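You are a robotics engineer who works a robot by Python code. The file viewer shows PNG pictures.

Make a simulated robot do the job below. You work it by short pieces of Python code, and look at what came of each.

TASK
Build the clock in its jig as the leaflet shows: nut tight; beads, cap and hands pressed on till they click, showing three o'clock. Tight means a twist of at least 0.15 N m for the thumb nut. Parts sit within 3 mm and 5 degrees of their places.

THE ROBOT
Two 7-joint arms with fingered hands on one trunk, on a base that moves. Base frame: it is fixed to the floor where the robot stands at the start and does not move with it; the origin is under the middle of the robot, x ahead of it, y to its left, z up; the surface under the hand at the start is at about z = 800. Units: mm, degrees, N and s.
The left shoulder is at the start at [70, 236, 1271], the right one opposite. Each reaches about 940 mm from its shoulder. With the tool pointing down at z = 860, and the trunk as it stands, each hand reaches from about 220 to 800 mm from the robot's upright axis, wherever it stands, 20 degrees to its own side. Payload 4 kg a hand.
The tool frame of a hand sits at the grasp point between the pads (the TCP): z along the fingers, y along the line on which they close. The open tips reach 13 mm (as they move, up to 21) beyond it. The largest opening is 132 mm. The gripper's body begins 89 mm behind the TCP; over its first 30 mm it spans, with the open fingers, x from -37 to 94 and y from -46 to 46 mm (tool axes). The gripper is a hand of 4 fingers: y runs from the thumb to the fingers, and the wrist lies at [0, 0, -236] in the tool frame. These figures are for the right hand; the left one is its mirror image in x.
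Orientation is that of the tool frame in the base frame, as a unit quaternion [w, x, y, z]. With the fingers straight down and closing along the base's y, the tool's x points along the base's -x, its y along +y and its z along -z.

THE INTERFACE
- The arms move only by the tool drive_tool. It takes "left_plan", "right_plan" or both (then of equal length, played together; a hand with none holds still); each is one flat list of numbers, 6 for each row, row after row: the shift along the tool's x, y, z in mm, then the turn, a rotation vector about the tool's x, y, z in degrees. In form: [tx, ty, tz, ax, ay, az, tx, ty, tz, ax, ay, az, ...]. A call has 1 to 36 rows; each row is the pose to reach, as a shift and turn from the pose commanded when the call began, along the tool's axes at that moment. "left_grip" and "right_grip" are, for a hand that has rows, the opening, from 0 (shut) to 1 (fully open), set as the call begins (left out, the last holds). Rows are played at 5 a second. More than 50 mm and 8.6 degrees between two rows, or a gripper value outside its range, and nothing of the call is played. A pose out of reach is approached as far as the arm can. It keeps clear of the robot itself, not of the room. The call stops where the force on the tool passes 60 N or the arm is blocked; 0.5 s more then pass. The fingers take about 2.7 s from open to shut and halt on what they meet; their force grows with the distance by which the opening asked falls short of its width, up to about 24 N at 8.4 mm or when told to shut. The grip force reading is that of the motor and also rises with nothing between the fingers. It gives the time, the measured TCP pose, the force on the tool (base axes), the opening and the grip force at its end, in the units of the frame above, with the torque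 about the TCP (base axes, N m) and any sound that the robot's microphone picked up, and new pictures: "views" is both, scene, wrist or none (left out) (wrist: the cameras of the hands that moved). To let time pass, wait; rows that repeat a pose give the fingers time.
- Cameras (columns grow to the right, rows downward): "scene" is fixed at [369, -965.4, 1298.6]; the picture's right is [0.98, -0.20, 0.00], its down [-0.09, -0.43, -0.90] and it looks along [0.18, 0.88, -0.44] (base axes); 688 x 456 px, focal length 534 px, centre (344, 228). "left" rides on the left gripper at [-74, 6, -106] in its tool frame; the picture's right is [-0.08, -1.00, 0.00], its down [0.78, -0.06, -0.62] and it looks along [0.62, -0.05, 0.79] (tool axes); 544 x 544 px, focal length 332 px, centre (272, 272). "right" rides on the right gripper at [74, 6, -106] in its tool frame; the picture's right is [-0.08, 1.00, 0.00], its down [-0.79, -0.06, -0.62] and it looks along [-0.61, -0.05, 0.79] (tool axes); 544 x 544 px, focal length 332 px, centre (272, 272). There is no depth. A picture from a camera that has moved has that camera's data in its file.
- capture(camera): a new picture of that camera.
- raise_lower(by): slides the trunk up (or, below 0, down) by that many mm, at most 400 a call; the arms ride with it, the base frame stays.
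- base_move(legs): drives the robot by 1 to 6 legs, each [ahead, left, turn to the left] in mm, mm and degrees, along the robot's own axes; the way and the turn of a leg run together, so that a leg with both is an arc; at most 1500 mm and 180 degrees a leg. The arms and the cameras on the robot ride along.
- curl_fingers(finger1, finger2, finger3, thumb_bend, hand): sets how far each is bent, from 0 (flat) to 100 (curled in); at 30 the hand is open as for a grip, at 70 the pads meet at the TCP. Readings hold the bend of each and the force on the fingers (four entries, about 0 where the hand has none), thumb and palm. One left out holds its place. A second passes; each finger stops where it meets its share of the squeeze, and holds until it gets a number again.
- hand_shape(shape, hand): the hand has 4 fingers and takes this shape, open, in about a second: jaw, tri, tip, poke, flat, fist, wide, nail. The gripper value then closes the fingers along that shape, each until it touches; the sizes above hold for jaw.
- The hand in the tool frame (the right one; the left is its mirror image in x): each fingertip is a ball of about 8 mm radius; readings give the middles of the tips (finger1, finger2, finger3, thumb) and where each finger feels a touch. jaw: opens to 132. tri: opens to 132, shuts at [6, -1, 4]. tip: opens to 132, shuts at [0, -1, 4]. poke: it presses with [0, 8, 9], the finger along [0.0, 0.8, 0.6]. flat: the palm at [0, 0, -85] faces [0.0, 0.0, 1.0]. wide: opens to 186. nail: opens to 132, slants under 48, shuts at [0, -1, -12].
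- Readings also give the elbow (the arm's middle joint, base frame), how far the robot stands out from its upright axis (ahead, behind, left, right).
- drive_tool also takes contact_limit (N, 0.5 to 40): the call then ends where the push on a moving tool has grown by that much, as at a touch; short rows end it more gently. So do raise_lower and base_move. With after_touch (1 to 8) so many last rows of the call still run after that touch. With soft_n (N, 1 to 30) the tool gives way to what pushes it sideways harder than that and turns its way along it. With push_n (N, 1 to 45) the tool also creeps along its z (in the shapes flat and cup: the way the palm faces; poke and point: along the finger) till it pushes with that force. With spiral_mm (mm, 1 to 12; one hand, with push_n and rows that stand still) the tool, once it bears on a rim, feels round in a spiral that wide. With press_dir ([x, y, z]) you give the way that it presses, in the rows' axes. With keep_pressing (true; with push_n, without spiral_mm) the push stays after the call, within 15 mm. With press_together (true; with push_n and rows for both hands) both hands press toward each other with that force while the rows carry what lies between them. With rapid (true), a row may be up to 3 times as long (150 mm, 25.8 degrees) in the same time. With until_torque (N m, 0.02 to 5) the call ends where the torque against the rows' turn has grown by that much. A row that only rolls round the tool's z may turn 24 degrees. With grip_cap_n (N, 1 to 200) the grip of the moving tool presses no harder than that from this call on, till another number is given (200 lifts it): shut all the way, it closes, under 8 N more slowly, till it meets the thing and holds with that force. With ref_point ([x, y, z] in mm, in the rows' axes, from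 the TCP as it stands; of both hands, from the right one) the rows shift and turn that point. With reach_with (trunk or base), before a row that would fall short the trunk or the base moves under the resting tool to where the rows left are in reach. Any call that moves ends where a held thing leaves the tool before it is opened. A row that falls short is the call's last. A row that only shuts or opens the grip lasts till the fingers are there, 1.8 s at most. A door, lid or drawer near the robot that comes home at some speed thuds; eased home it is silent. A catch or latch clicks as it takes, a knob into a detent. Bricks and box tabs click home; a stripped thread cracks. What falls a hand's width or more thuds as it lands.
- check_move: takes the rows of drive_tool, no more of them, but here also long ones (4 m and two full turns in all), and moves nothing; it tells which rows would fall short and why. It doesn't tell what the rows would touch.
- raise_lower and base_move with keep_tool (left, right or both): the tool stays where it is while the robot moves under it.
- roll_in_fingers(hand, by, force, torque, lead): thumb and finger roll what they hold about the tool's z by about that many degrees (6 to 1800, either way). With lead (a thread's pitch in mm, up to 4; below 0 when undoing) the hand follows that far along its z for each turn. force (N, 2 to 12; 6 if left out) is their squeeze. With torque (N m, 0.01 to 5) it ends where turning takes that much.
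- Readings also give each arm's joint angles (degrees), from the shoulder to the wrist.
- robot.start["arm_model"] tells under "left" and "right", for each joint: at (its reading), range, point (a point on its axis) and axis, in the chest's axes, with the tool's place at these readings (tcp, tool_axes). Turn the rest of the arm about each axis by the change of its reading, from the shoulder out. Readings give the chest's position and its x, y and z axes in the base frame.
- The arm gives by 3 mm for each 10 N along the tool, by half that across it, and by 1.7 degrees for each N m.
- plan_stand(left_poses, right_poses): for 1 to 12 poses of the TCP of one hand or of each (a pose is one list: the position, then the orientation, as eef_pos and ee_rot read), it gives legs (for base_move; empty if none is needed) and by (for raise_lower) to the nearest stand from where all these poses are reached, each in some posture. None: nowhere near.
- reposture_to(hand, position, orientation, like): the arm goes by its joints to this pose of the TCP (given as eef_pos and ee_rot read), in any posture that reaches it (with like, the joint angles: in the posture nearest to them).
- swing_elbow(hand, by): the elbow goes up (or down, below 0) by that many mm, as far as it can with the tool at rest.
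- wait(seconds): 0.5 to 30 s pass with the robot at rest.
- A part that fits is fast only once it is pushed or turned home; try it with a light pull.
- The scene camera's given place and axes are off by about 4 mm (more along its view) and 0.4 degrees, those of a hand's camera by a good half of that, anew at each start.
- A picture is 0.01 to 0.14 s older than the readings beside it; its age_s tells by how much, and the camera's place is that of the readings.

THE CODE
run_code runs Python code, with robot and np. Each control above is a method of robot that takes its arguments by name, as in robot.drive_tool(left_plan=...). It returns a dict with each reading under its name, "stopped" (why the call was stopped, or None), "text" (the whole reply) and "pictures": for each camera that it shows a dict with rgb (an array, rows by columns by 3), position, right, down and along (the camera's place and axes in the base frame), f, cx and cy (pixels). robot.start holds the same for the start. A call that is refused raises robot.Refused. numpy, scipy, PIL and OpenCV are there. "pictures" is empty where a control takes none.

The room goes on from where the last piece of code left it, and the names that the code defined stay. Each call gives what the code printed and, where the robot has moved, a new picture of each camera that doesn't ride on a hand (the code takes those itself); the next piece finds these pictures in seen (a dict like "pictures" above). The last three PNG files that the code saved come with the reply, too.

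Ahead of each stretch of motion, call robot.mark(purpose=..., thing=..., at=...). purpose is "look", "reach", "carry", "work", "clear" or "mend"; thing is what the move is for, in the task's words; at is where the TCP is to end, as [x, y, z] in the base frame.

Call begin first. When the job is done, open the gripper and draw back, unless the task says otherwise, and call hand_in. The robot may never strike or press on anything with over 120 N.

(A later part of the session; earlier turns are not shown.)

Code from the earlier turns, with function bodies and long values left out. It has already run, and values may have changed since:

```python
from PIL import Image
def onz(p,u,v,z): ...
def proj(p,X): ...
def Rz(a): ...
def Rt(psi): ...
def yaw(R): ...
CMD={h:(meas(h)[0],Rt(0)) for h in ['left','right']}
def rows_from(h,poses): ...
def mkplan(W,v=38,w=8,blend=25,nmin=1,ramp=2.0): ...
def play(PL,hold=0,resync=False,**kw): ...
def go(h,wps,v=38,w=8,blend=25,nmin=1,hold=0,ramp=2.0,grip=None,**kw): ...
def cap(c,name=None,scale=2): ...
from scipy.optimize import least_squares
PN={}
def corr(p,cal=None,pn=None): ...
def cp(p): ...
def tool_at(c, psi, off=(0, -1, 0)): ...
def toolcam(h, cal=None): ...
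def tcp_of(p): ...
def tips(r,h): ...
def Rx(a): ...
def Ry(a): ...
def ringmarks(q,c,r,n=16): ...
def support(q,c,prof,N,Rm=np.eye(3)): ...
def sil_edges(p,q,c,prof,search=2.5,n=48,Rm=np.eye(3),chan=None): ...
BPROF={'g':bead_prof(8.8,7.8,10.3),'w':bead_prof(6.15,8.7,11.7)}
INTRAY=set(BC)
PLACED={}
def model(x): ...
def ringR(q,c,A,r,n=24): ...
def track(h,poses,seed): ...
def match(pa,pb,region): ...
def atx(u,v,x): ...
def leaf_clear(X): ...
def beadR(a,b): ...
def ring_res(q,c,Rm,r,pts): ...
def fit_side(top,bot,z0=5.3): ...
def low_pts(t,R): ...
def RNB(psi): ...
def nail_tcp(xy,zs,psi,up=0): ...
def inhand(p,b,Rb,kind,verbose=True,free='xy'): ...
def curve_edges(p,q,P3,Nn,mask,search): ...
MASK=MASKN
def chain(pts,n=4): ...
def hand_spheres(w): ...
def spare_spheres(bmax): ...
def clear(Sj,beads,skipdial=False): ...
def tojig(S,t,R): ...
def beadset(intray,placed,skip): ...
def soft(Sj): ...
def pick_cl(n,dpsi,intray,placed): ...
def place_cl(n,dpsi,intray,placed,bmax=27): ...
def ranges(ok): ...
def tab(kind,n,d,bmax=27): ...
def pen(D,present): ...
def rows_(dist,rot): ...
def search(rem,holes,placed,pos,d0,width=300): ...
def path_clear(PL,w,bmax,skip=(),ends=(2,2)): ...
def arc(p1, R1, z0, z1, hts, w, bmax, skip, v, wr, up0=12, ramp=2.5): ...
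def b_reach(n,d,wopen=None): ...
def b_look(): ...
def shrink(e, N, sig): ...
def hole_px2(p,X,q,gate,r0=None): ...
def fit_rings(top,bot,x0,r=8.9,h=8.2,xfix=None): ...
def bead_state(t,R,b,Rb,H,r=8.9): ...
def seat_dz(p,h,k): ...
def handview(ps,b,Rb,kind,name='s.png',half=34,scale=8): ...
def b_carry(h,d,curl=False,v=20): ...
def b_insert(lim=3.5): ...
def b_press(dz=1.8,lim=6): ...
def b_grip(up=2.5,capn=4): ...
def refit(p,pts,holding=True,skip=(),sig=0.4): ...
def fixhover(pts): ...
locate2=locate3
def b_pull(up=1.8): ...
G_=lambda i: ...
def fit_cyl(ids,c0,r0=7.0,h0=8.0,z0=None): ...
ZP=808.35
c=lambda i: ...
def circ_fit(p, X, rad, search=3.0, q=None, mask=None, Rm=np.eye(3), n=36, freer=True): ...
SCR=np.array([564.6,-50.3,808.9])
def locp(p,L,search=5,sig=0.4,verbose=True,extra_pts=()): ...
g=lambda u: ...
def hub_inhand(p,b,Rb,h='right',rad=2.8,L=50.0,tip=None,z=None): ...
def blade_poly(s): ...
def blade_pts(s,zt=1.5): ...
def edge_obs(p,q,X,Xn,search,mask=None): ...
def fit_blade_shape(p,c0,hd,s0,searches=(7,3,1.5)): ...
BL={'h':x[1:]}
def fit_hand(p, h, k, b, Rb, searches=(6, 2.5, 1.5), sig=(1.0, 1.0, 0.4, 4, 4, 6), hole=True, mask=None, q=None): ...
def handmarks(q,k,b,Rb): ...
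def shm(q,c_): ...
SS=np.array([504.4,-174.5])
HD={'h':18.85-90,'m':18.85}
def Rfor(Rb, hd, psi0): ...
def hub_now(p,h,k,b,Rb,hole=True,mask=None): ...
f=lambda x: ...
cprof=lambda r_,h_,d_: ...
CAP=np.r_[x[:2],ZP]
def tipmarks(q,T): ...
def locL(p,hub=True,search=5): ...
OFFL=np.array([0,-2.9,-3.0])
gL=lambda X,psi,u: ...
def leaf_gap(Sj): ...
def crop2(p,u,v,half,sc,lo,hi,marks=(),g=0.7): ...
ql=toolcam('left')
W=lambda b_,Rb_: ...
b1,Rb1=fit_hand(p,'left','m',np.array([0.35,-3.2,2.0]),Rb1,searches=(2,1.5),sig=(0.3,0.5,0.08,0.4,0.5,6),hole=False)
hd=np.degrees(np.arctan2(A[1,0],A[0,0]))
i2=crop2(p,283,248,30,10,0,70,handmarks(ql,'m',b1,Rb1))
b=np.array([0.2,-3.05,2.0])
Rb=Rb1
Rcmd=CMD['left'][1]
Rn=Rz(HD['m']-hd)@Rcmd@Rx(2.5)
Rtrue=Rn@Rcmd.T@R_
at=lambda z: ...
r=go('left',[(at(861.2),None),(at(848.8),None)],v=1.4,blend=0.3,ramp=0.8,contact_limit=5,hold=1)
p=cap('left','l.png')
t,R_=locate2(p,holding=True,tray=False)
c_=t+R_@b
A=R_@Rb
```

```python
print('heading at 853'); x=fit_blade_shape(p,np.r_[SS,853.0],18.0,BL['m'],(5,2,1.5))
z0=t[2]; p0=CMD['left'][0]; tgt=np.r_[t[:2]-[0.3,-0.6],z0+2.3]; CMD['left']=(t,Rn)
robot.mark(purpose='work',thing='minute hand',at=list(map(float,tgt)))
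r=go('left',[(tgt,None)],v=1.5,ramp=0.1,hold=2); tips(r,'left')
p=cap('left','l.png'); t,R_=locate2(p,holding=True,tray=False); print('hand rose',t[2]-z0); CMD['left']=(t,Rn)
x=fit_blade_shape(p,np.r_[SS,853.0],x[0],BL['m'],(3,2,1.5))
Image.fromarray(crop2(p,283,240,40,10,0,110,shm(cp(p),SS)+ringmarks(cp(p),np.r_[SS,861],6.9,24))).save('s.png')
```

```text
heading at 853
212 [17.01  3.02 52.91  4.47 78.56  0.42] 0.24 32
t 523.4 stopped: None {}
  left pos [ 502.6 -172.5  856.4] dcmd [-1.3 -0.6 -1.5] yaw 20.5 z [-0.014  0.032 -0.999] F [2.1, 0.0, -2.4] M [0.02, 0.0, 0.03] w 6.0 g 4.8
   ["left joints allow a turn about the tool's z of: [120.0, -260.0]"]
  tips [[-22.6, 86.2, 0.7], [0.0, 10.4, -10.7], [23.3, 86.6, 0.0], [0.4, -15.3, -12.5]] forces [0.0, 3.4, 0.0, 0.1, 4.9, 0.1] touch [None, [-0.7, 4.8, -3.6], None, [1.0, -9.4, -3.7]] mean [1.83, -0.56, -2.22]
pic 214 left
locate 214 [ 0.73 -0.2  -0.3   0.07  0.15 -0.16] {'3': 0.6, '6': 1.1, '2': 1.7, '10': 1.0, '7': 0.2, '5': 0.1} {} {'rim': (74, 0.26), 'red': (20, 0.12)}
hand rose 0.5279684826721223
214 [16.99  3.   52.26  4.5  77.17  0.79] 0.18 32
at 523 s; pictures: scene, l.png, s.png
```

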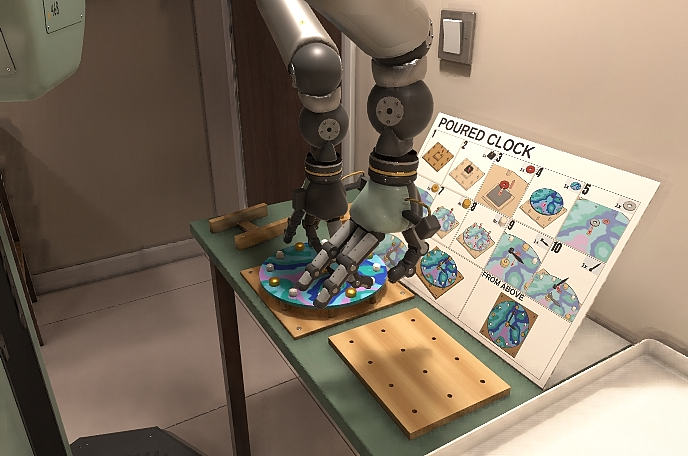

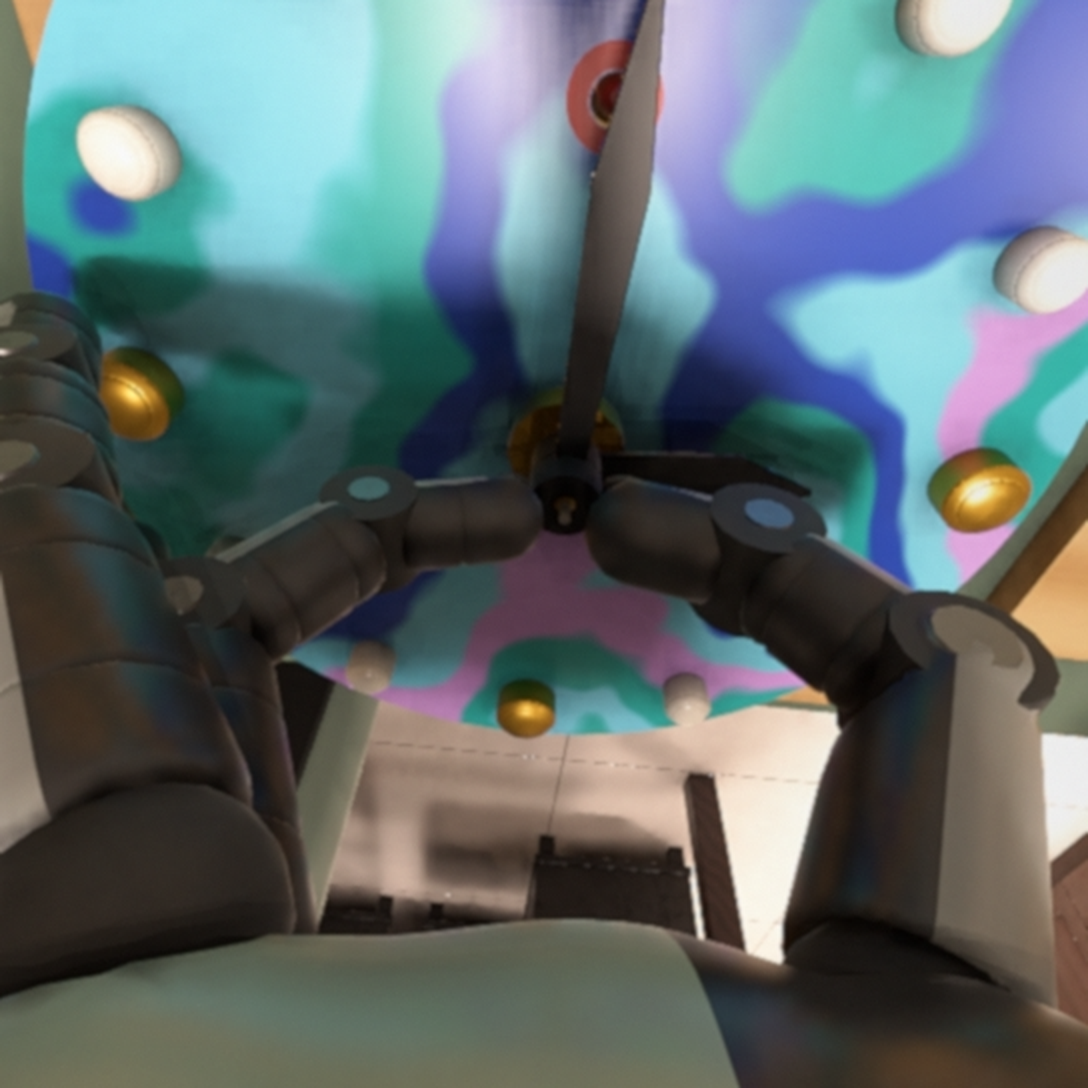

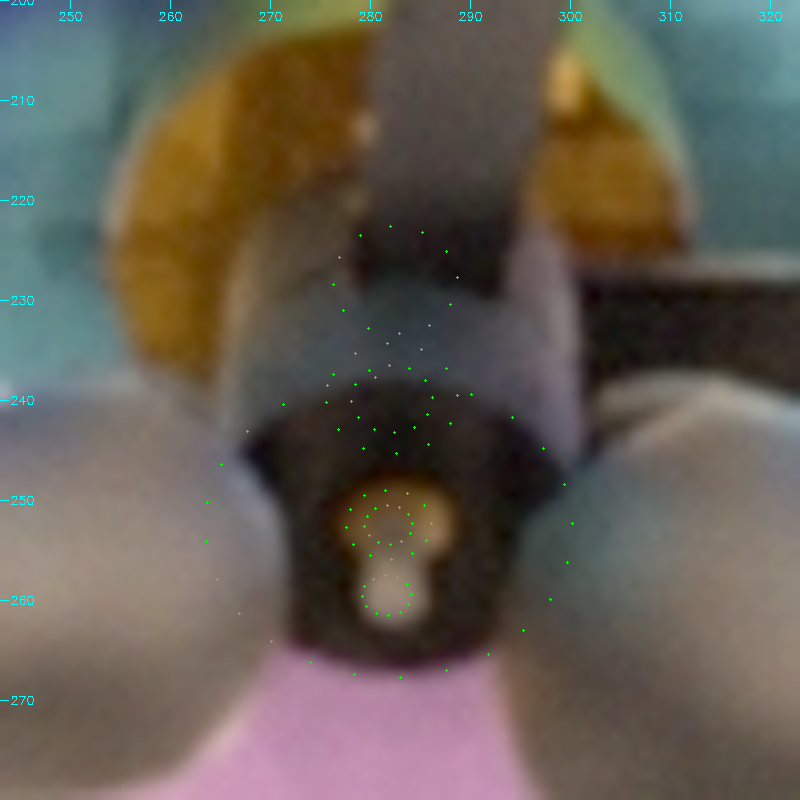

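```python
x=np.array([CAP[0],CAP[1],5.4,9.0,2.6]); ids=(196,168,206,207,208)
for sr_ in (2.5,1.8,1.4):
    D=[(c(i),*sil_edges(G_(i),c(i),[x[0],x[1],ZP],cprof(*x[2:]),sr_,48)) for i in ids]
    so=least_squares(lambda y:np.concatenate([support(q,[y[0],y[1],ZP],cprof(*y[2:5]),N)[0]-s+N@y[5+2*j:7+2*j] for j,(q,N,s) in enumerate(D)]+[[(y[4]-2.6)*0.5],y[5:]*0.6]),np.r_[x,np.zeros(10)],loss='cauchy',f_scale=0.3); x=so.x[:5]
print(so.x.round(2),np.median(np.abs(so.fun))); CAP=np.r_[x[:2],ZP]; BPROF['c']=cprof(*x[2:])
ims=[]
for i,hf,sc in ((207,36,7),(168,12,21),(196,12,21),(210,12,21)):
    q=c(i); ims.append(crop2(G_(i),*proj(q,CAP+[0,0,5]),hf,sc,0,255,[m for rr,z in BPROF['c'][:4] for m in ringmarks(q,CAP+[0,0,z],rr,20)]))
Image.fromarray(np.vstack([np.hstack(ims[:2]),np.hstack(ims[2:])])).save('s.png')
```

```text
[585.64  86.47   5.46   8.79   2.11   0.41   0.17   0.42   0.72   0.91
  -0.12  -0.15   0.04  -0.12   0.07] 0.26971460845256484
at 523 s; pictures: s.png
```

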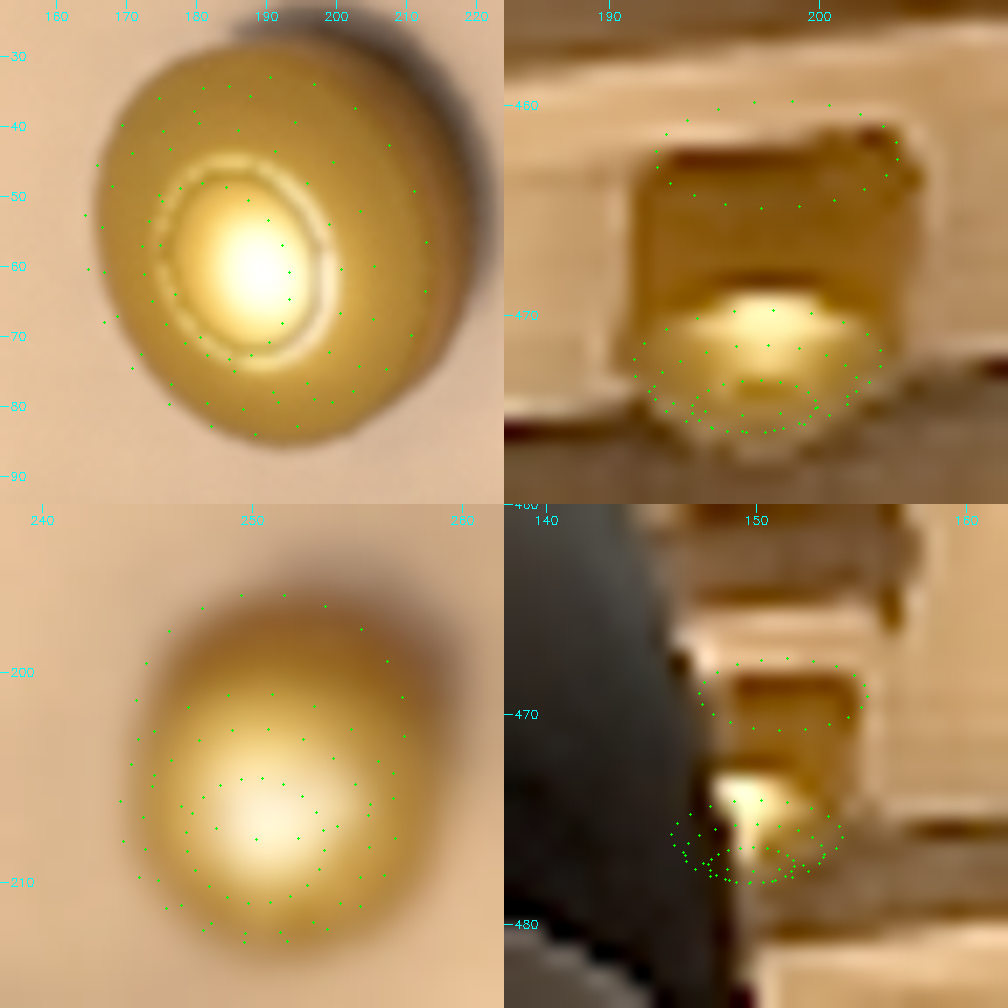

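```python
psiC=108.8; RC=Rt(psiC)@Rx(-1.5); gC=lambda u:tool_at([CAP[0],CAP[1],ZP+0.7+u],RC,OFFL)
p0,R0=CMD['left']; p1=gC(18)
PL=mkplan({'left':[(p0+[0,0,34],None),(np.r_[p1[:2],868],RC),(p1,RC)]},v=26,w=7.5,blend=14,ramp=2.5); PL['left']=[CMD['left']]+PL['left']
SL=np.vstack([hand_spheres(26),spare_spheres(12)])*[-1,1,1,1]
for i,(p_,R2) in enumerate(PL['left']):
    Sj=tojig(SL,p_,R2); cl=clear(Sj,beadset(INTRAY,PLACED,None)); k=min(cl,key=cl.get); print(i,p_.round(0),round(yaw(R2)),k,round(float(cl[k]),1),round(leaf_gap(Sj)))
ck=robot.check_move(left_plan=rows_from('left',PL['left']+[(gC(0),RC)]))['text']; print(ck)
assert ck.startswith('every row') and min(leaf_gap(tojig(SL,*x_)) for x_ in PL['left'])>15
robot.mark(purpose='reach',thing='cap',at=list(map(float,gC(3.5))))
r=play(PL,left_grip=23/132); tips(r,'left')
p=cap('left','l.png'); pr=cap('right','r.png'); print(tcp_of(p)[0]-p1)
q=cp(p); Image.fromarray(crop2(p,*proj(q,CAP+[0,0,5]),32,14,0,255,[m for rr,z in BPROF['c'][:4] for m in ringmarks(q,CAP+[0,0,z],rr,20)])).save('s.png')
```

```text
0 [ 504. -172.  856.] 21 nut 10.1 94
1 [ 504. -172.  861.] 21 nut 11.7 97
2 [ 504. -172.  877.] 21 nut 21.6 105
3 [ 508. -159.  889.] 25 nut 29.4 103
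4 [ 515. -137.  887.] 33 nut 34.2 88
5 [ 521. -115.  885.] 40 10 46.5 74
6 [528. -94. 883.] 48 10 42.6 69
7 [535. -72. 882.] 55 11 43.4 66
8 [541. -50. 880.] 63 11 52.1 55
9 [548. -28. 878.] 70 dial 62.4 53
10 [555.  -6. 876.] 78 dial 71.0 63
11 [561.  16. 874.] 85 dial 75.9 82
12 [568.  38. 872.] 92 dial 81.7 101
13 [575.  59. 870.] 100 dial 88.7 116
14 [581.  80. 867.] 107 dial 95.3 134
15 [583.  86. 845.] 109 dial 91.3 138
16 [583.  86. 829.] 109 dial 88.4 138
17 [583.  86. 824.] 109 dial 87.9 138
every row is in reach
left fingertips at the last pose, as now bent (base frame): [[493.0, 80.0, 809.0], [573.0, 83.0, 817.0], [507.0, 37.0, 809.0], [597.0, 91.0, 818.0]]
t 528.6 stopped: None {}
  left pos [584.   85.6 827. ] dcmd [1.2 0.1 2.9] yaw 108.8 z [-0.03  -0.008 -1.   ] F [-0.1, 0.4, -1.2] M [0.0, 0.01, -0.03] w 22.9 g 0.1
   ["left joints allow a turn about the tool's z of: [170.0, -200.0]"]
  tips [[-22.9, 102.8, -11.9], [-0.4, 18.8, -10.1], [23.4, 102.3, -11.4], [-1.0, -21.3, -11.8]] forces [0.0, 0.0, 0.0, 0.0, 0.1, 0.1] touch None mean None
pic 215 left
pic 216 right
[-0.08969672 -0.70095796  1.63287242]
at 529 s; pictures: scene, l.png, r.png, s.png
```

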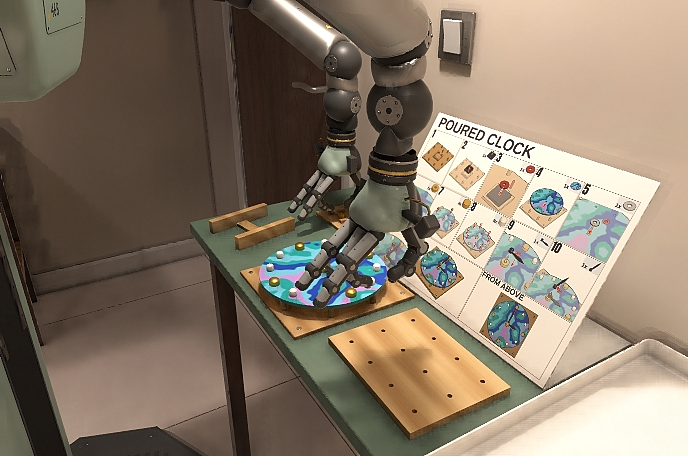

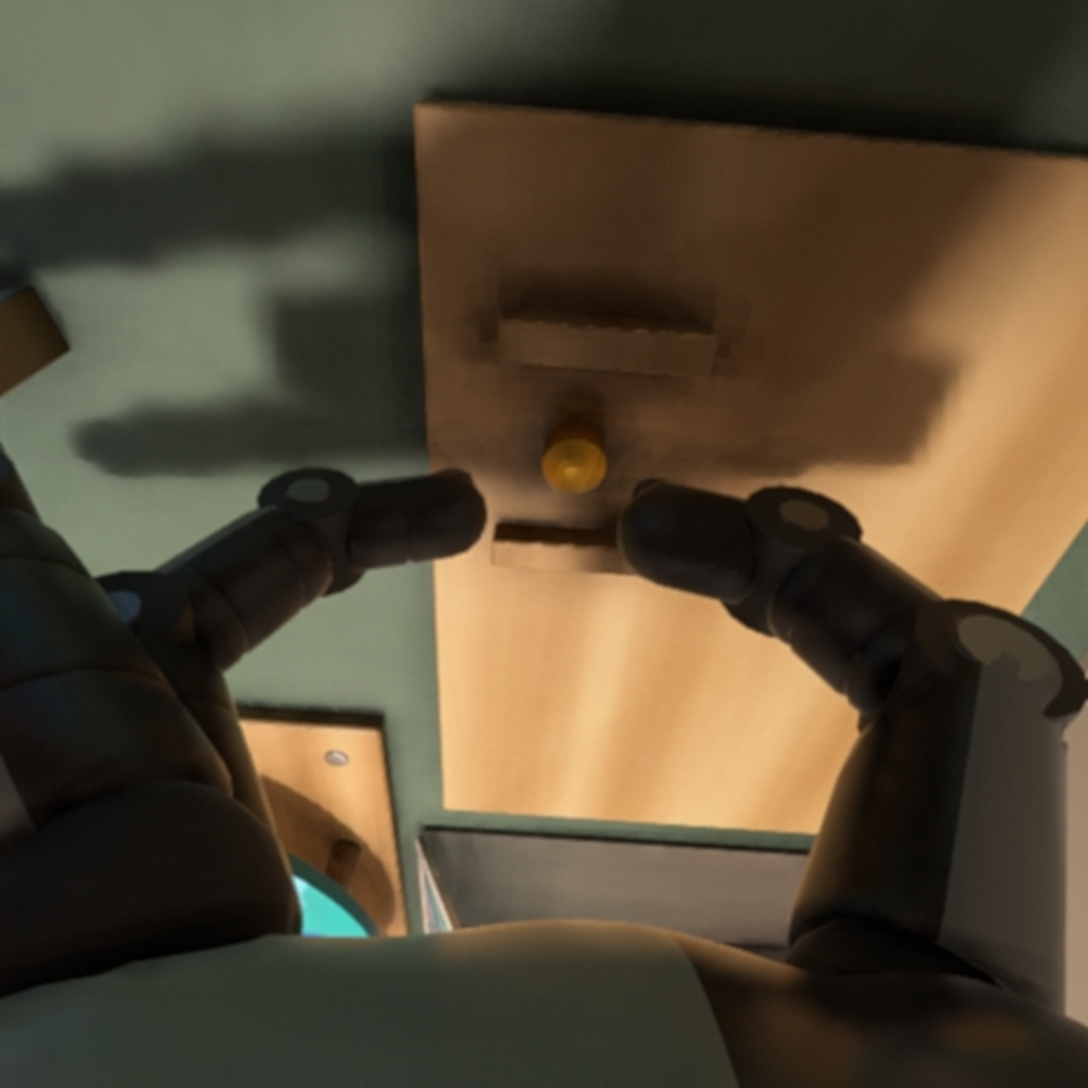

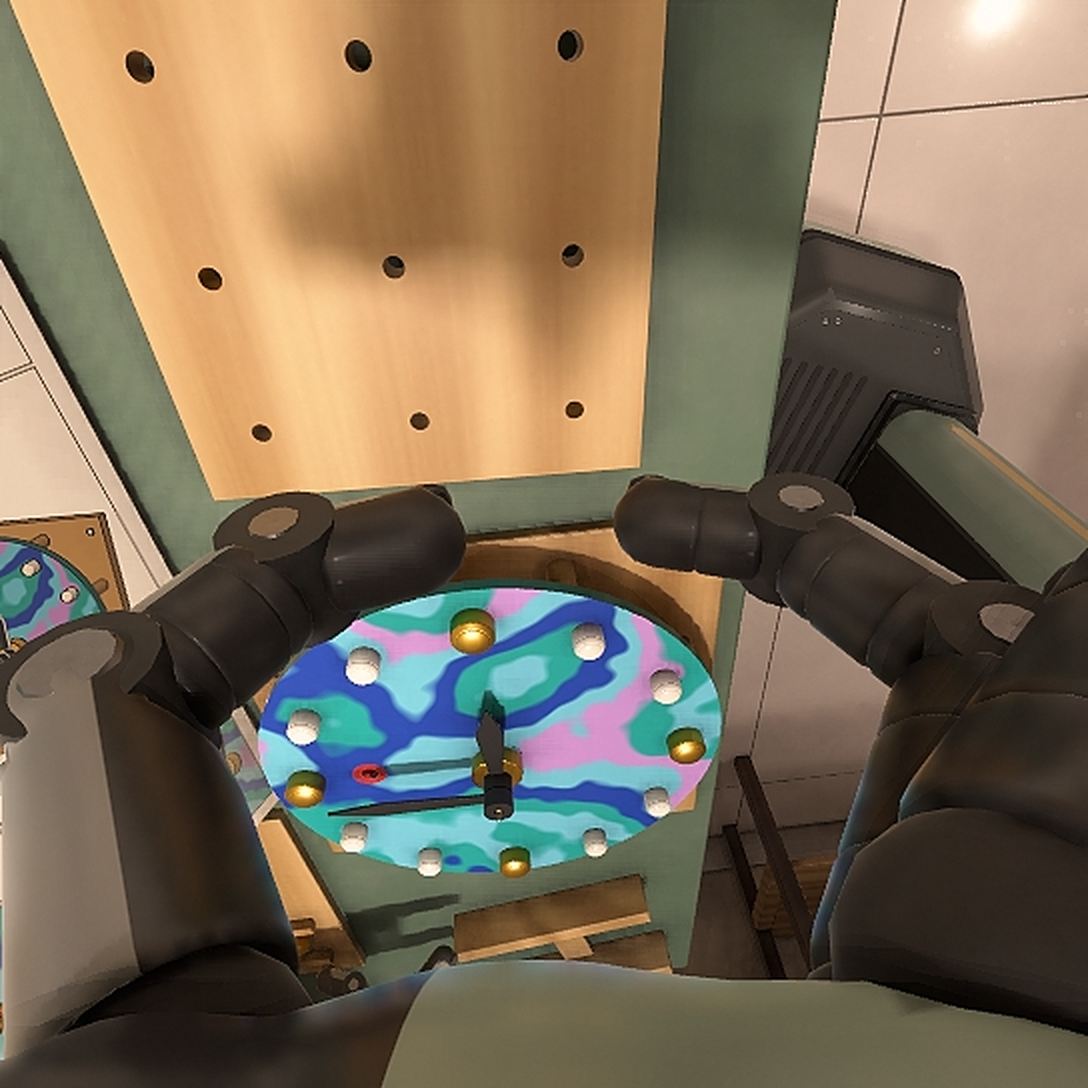

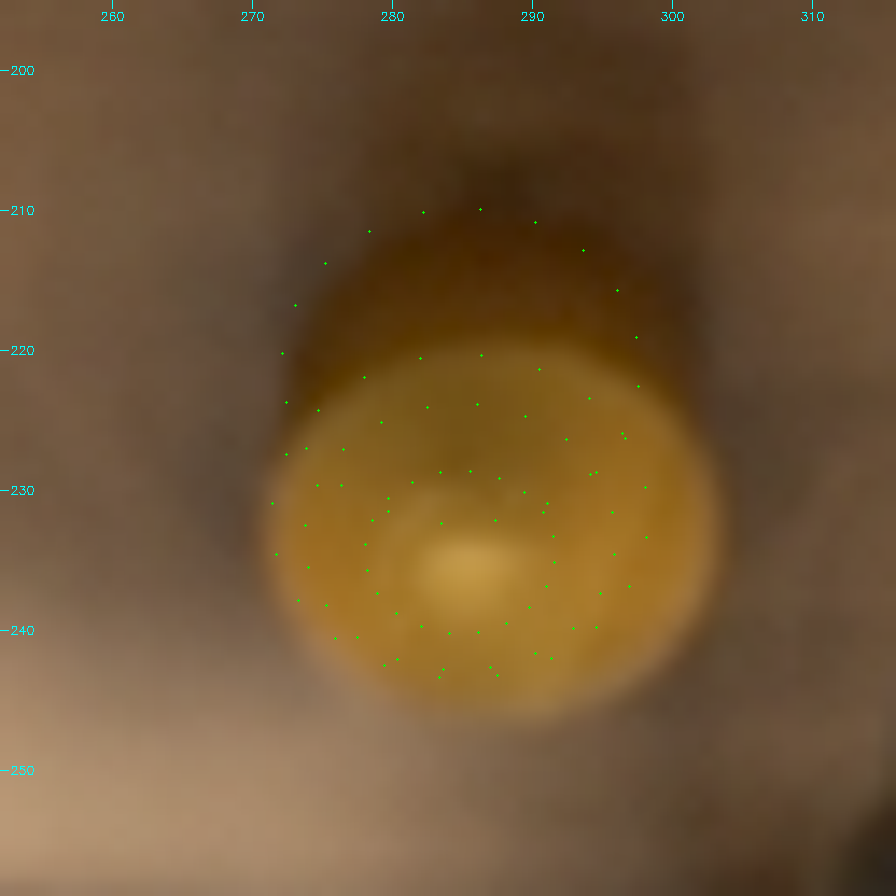

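```python
q=cp(p); print('stand corner',onz(q,33,173,828).round(0),onz(q,16,143,828).round(0),onz(q,33,173,800).round(0))
S=spare_spheres(27)*[-1,1,1,1]; print((S[:,:3]@RC.T+gC(3.5))[[0,1,2,3]].round(0), (np.array([[-23,103,-12],[-23,77,4.5]])@RC.T+gC(3.5)).round(0))
x=np.array([CAP[0]+0.5,CAP[1]-0.5,6.3,7.8,3.5]); ids=(196,206,207,208,215)
for sr_ in (2.5,1.8,1.4):
    D=[(c(i),*sil_edges(G_(i),c(i),[x[0],x[1],ZP],cprof(*x[2:]),sr_,48)) for i in ids]
    so=least_squares(lambda y:np.concatenate([support(q,[y[0],y[1],ZP],cprof(*y[2:5]),N)[0]-s+N@y[5+2*j:7+2*j] for j,(q,N,s) in enumerate(D)]+[[(y[4]-3.5)*1.0],y[5:]*0.3]),np.r_[x,np.zeros(10)],loss='cauchy',f_scale=0.3); x=so.x[:5]
print(so.x.round(2),np.median(np.abs(so.fun))); xc=x.copy()
ims=[]
for i,hf,sc in ((207,36,7),(168,12,21),(196,12,21),(215,28,9)):
    q=c(i); C_=np.r_[xc[:2],ZP]; ims.append(crop2(G_(i),*proj(q,C_+[0,0,5]),hf,sc,0,255,[m for rr,z in cprof(*xc[2:])[:4] for m in ringmarks(q,C_+[0,0,z],rr,20)]))
Image.fromarray(np.vstack([np.hstack(ims[:2]),np.hstack(ims[2:])])).save('s.png')
print('screw',proj(cp(p),SCR).round(1),circ_fit(p,SCR,4.2,3))
```

```text
stand corner [496.  79. 828.] [492.  88. 828.] [480.  60. 800.]
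[[493.  31. 824.]
 [498.  32. 832.]
 [503.  34. 839.]
 [508.  36. 846.]] [[478.  74. 824.]
 [502.  82. 807.]]
[586.15  85.53   6.49   7.24   3.52   1.29  -0.36  -0.61   0.31   0.18
  -0.05  -0.15  -0.06   1.32   0.01] 0.14557210313905333
screw [168.7 379.4] (array([168.2399729 , 379.50812382]), 4.05, 0.13, array([564.3381144 , -50.51901358, 808.9       ]))
at 529 s; pictures: s.png
```

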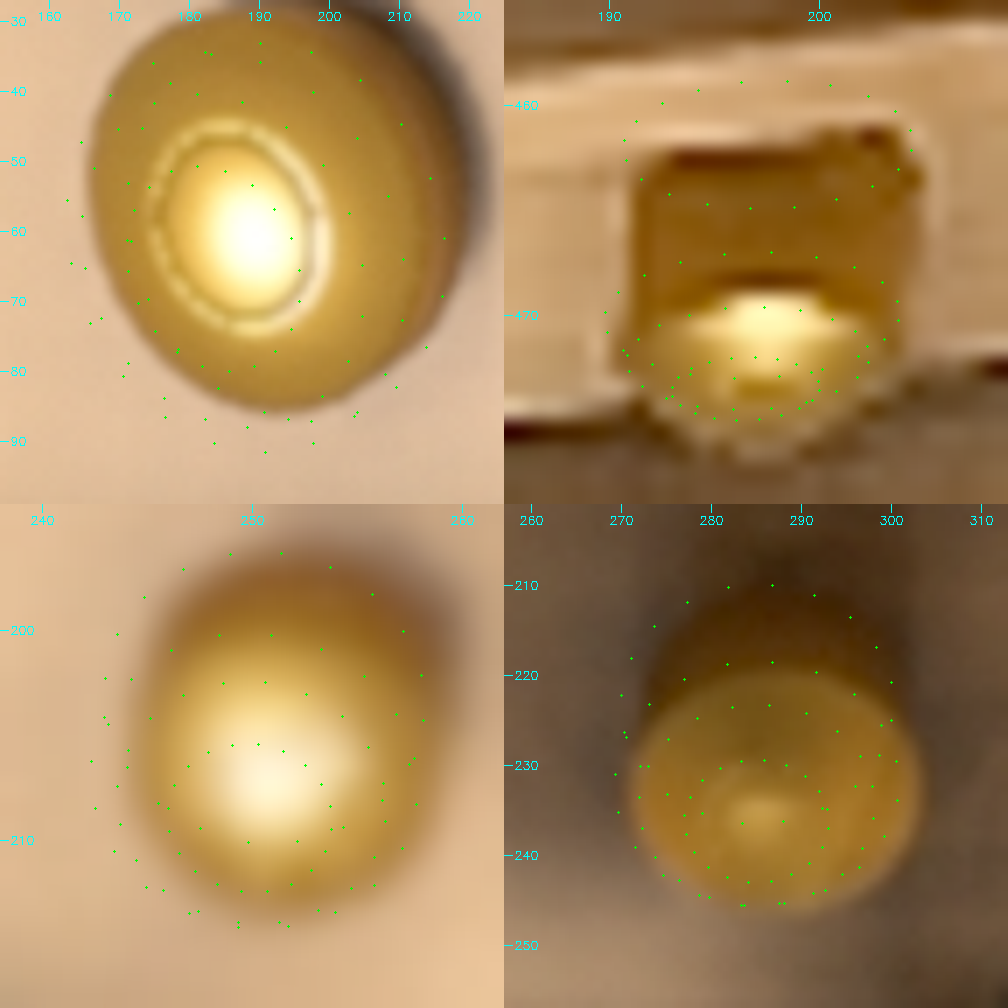

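```python
ims=[crop2(G_(201),296,425,90,3,0,255),crop2(G_(196),60,100,90,3,0,255),crop2(G_(215),30,175,90,3,0,160),crop2(G_(216),270,460,90,3,0,255)]
Image.fromarray(np.vstack([np.hstack(ims[:2]),np.hstack(ims[2:])])).save('s.png')
for i,P in [(201,[(221.5,440),(226,446),(372.5,411.5),(372,404),(381,451.5),(381,458)]),(196,[(115.5,124),(116,143.5),(128,131),(127.5,108.5)]),(215,[(33,173),(16,143)])]:
    print(i,[(onz(c(i),u,v,828)[:2].round(0).tolist(),onz(c(i),u,v,800.3)[:2].round(0).tolist()) for u,v in P])
```

```text
201 [([480.0, 62.0], [471.0, 117.0]), ([474.0, 72.0], [464.0, 130.0]), ([356.0, -0.0], [325.0, 44.0]), ([362.0, -12.0], [332.0, 30.0]), ([312.0, 71.0], [273.0, 128.0]), ([305.0, 85.0], [264.0, 145.0])]
196 [([475.0, 74.0], [471.0, 60.0]), ([482.0, 62.0], [479.0, 47.0]), ([484.0, 75.0], [481.0, 62.0]), ([476.0, 88.0], [472.0, 76.0])]
215 [([496.0, 79.0], [481.0, 60.0]), ([492.0, 88.0], [475.0, 71.0])]
at 529 s; pictures: s.png
```

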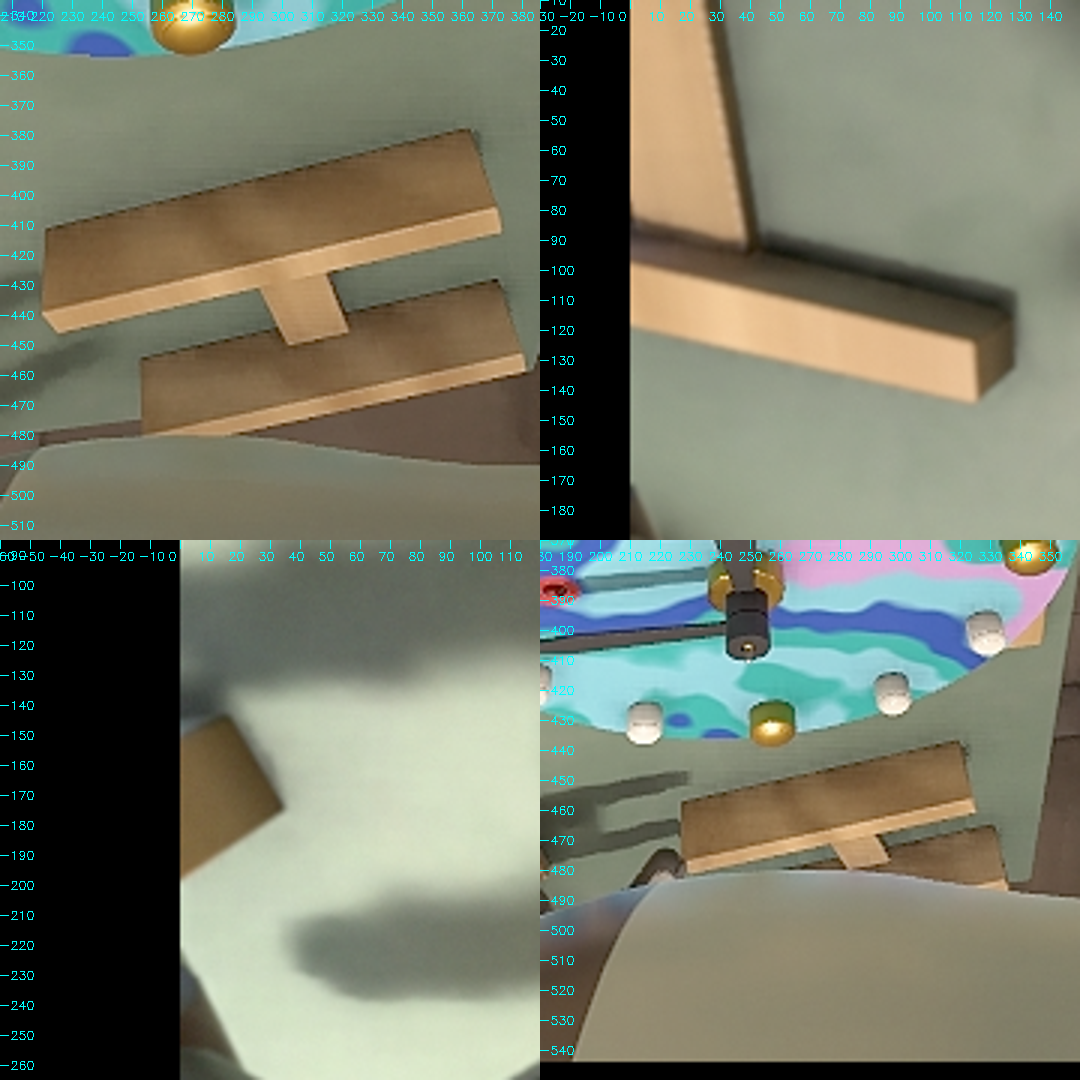

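```python
BPROF['c']=cprof(6.4,7.6,3.5); CAP=np.r_[xc[:2],ZP]; Z0=np.zeros((544,544),np.uint8)
def locC(p,cap_=True):
    PN[p['id']]=np.zeros(6)
    for sr_ in (4,2):
        q=cp(p); pts=[]
        u,v=proj(q,SCR)
        if 12<u<532 and MASK[True][int(v),543-int(u)]==0:
            uv,rr,e,_=circ_fit(p,SCR,4.1,sr_)
            if e<0.3: pts.append((SCR,uv,0.6))
        if cap_:
            N,s=sil_edges(p,q,CAP,BPROF['c'],sr_,64); k=N[:,1]>-0.35; N,s=N[k],s[k]
            so=least_squares(lambda x:np.r_[support(q,CAP+[x[0],x[1],0],BPROF['c'],N)[0]+x[2]-s,x[2]*2],np.zeros(3),loss='soft_l1',f_scale=0.3)
            pts.append((CAP+[0,0,8],proj(q,CAP+[so.x[0],so.x[1],8]),0.35))
        f=lambda x:np.concatenate([(proj(corr(p,None,x),X)-np.array(uv))/sg for X,uv,sg in pts]+[x/np.array([.8,.8,.7,.08,.08,.12])])
        so=least_squares(f,PN[p['id']],loss='soft_l1',f_scale=1.5); PN[p['id']]=so.x
    print('locC',p['id'],so.x.round(2),so.fun[:-6].round(1)); return tcp_of(p)
t,R_=locC(p); CMD['left']=(t,RC); print((gC(18)-t).round(2))
psiC=99.5; RC=Rt(psiC)@Rx(-1.5)
def bar_gap(Pw,r_):
    a=np.array([477.8,67.5]); u=np.array([-0.849,-0.528]); d=Pw[:,:2]-a; s=d@u; w=np.abs(d@[0.528,-0.849])
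    return float((np.linalg.norm(np.c_[np.maximum(-s,0),np.maximum(w-6.6,0),np.maximum(Pw[:,2]-828.3,0)],axis=1)-r_).min())
PL=mkplan({'left':[(gC(17),RC),(gC(11),RC),(gC(3.6),RC)]},v=4.0,w=3.5,blend=2,ramp=1.5)
S=np.vstack([spare_spheres(0),hand_spheres(23)])*[-1,1,1,1]; S27=spare_spheres(27)*[-1,1,1,1]
g_=[round(bar_gap(S[:,:3]@R2.T+p_,S[:,3]),1) for p_,R2 in [CMD['left']]+PL['left']]; print(g_,bar_gap(S27[:,:3]@RC.T+gC(3.6),S27[:,3]))
assert min(g_)>3.5
r=play(PL,contact_limit=2.5); tips(r,'left')
p=cap('left','l.png'); t,R_=locC(p); e=gC(3.6)-t; print('offset',e.round(2),'cap in tool',(R_.T@(CAP-t)).round(2))
q=cp(p); Image.fromarray(crop2(p,*proj(q,CAP+[0,0,5]),32,10,0,200,[m for rr,z in BPROF['c'][:2] for m in ringmarks(q,CAP+[0,0,z],rr,24)])).save('s.png')
```

```text
locC 215 [-0.86 -0.02  0.53  0.    0.02 -0.09] [ 2.1  0.2 -0.7 -0.1]
[ 1.27  0.37 -1.22]
[4.0, 4.0, 5.7, 9.4, 10.3, 9.0, 8.4, 8.4, 8.4] 8.356461488962495
t 531.1 stopped: None {}
  left pos [582.9  86.6 810.1] dcmd [-0.3  1.6  0.4] yaw 99.2 z [-0.031 -0.005 -1.   ] F [0.1, 0.0, 0.1] M [-0.04, 0.03, -0.02] w 22.9 g 0.1
   ["left joints allow a turn about the tool's z of: [160.0, -220.0]"]
  tips [[-22.9, 102.8, -11.9], [-0.4, 18.8, -10.1], [23.4, 102.3, -11.4], [-1.0, -21.3, -11.8]] forces [0.1, 0.1, 0.1, 0.1, 0.0, 0.1] touch None mean None
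pic 217 left
locC 217 [-1.04 -0.3   0.51  0.02  0.02 -0.08] [ 1.8 -0.1 -0.6 -0. ]
offset [0.78 0.26 1.2 ] cap in tool [-0.14 -3.79  0.06]
at 531 s; pictures: scene, l.png, s.png
```

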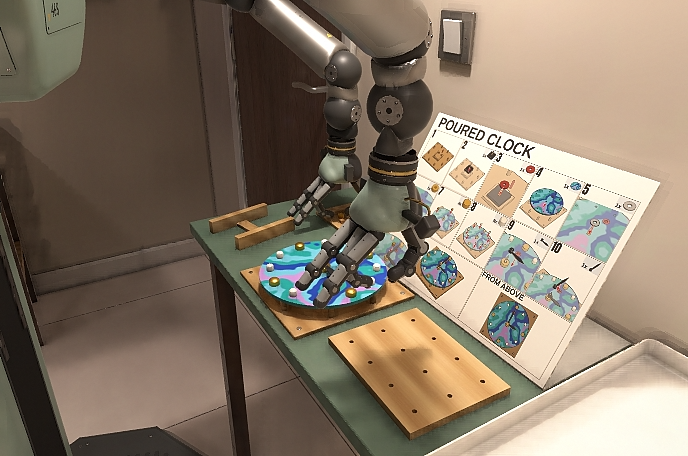

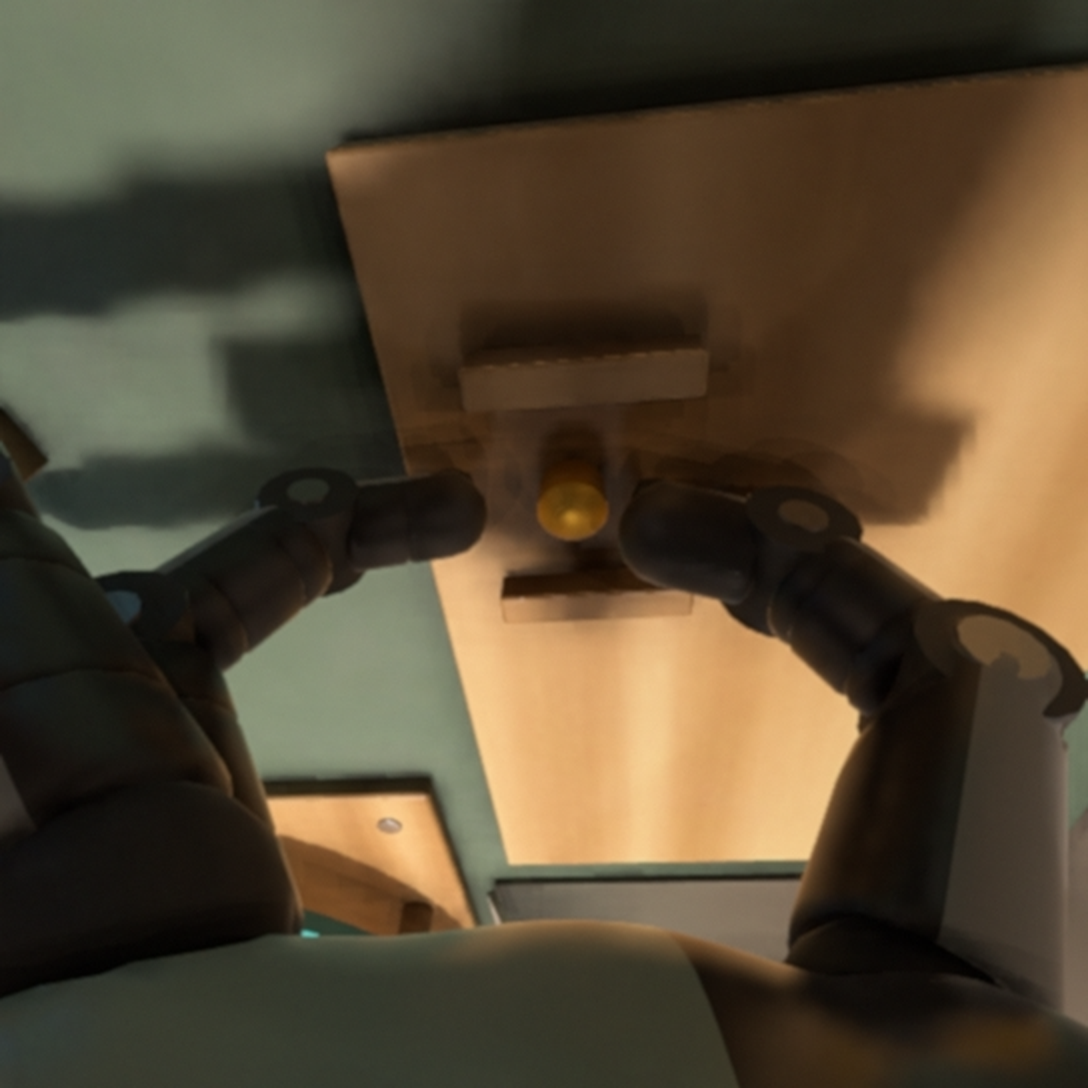

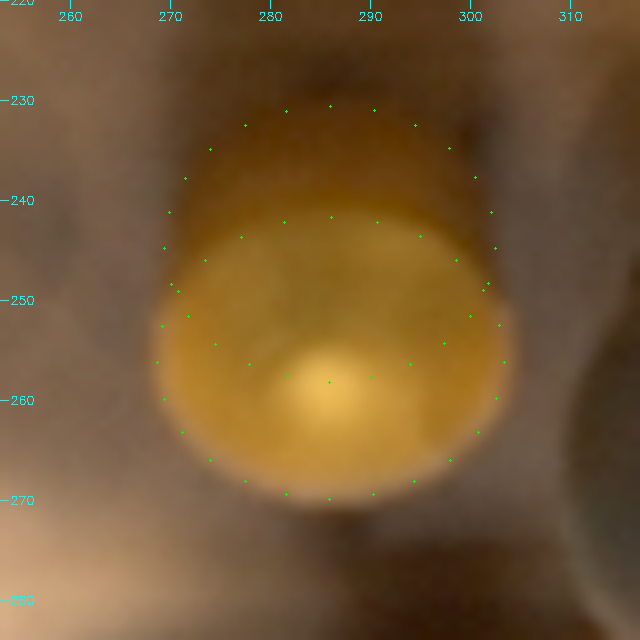

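```python
CMD['left']=(t,RC)
r=go('left',[(gC(3.5),None)],v=3,ramp=0.1,hold=6,grip=0.0,grip_cap_n=4.5); tips(r,'left')
if r['left_finger forces'][1]<2.5: r=play({'left':[CMD['left']]*3}); tips(r,'left')
p=cap('left','l.png'); P218=p; t,R_=locC(p,False); b0=R_.T@(CAP-t); print('cap expected in tool',b0.round(2)); Rb=R_.T.copy()
def cap_inhand(p,b,Rb,free='xy',h='left'):
    qt=toolcam(h); c_=np.array(b,float); pf=BPROF['c']; Bv=Rb[:,:2] if free=='xy' else np.array([[0,0],[1.,0],[0,1.]])
    for sr_ in (3.5,1.8,1.3):
        N,s=sil_edges(p,qt,c_,pf,sr_,96,Rb); ok=(N[:,1]>0.85)|((N[:,1]<-0.3)&(N[:,1]>-0.8)); N,s=N[ok],s[ok]
        N2,s2=sil_edges(p,qt,c_+Rb[:,2]*pf[1][1],[(pf[1][0],0),(pf[1][0],.001)],sr_,96,Rb); ok=N2[:,1]<-0.6; N2,s2=N2[ok],s2[ok]
        so=least_squares(lambda x:np.r_[support(qt,c_+Bv@x[:2],pf,N,Rb)[0]+x[2]-s,support(qt,c_+Bv@x[:2]+Rb[:,2]*pf[1][1],[(pf[1][0],0),(pf[1][0],.001)],N2,Rb)[0]+x[2]-s2],np.zeros(3),loss='soft_l1',f_scale=0.3); c_=c_+Bv@so.x[:2]
    print('cap in hand',p['id'],c_.round(2),np.median(np.abs(so.fun)).round(2),so.x[2].round(2)); return c_
b=cap_inhand(p,np.r_[0,-3,b0[2]],Rb)
cm=lambda b,Rb:ringR(ql,b,Rb,6.4,24)+ringR(ql,b+Rb[:,2]*7.6,Rb,6.4,24)
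Image.fromarray(crop2(p,283,250,32,12,0,200,cm(b,Rb))).save('s.png')
```

```text
t 533.0 stopped: None {}
  left pos [584.8  87.  809.6] dcmd [ 1.6  2.  -0. ] yaw 99.2 z [-0.031 -0.005 -1.   ] F [0.0, -0.4, 0.5] M [0.01, -0.01, 0.0] w 5.7 g 4.1
   ["left joints allow a turn about the tool's z of: [160.0, -220.0]"]
  tips [[-22.8, 92.4, -3.2], [-1.2, 8.9, -10.7], [22.3, 89.7, -1.6], [0.2, -15.0, -11.9]] forces [0.1, 4.0, 0.0, 0.1, 3.9, 0.0] touch [None, [-0.2, 4.0, -3.9], None, [1.7, -8.3, -4.5]] mean [-0.02, 0.29, 0.51]
pic 218 left
locC 218 [ 0.74  0.44 -0.02 -0.02  0.02 -0.03] [0.4 0.2]
cap expected in tool [ 0.8  -1.44  1.83]
cap in hand 218 [ 0.42 -2.77  1.83] 0.18 0.37
at 533 s; pictures: scene, l.png, s.png
```

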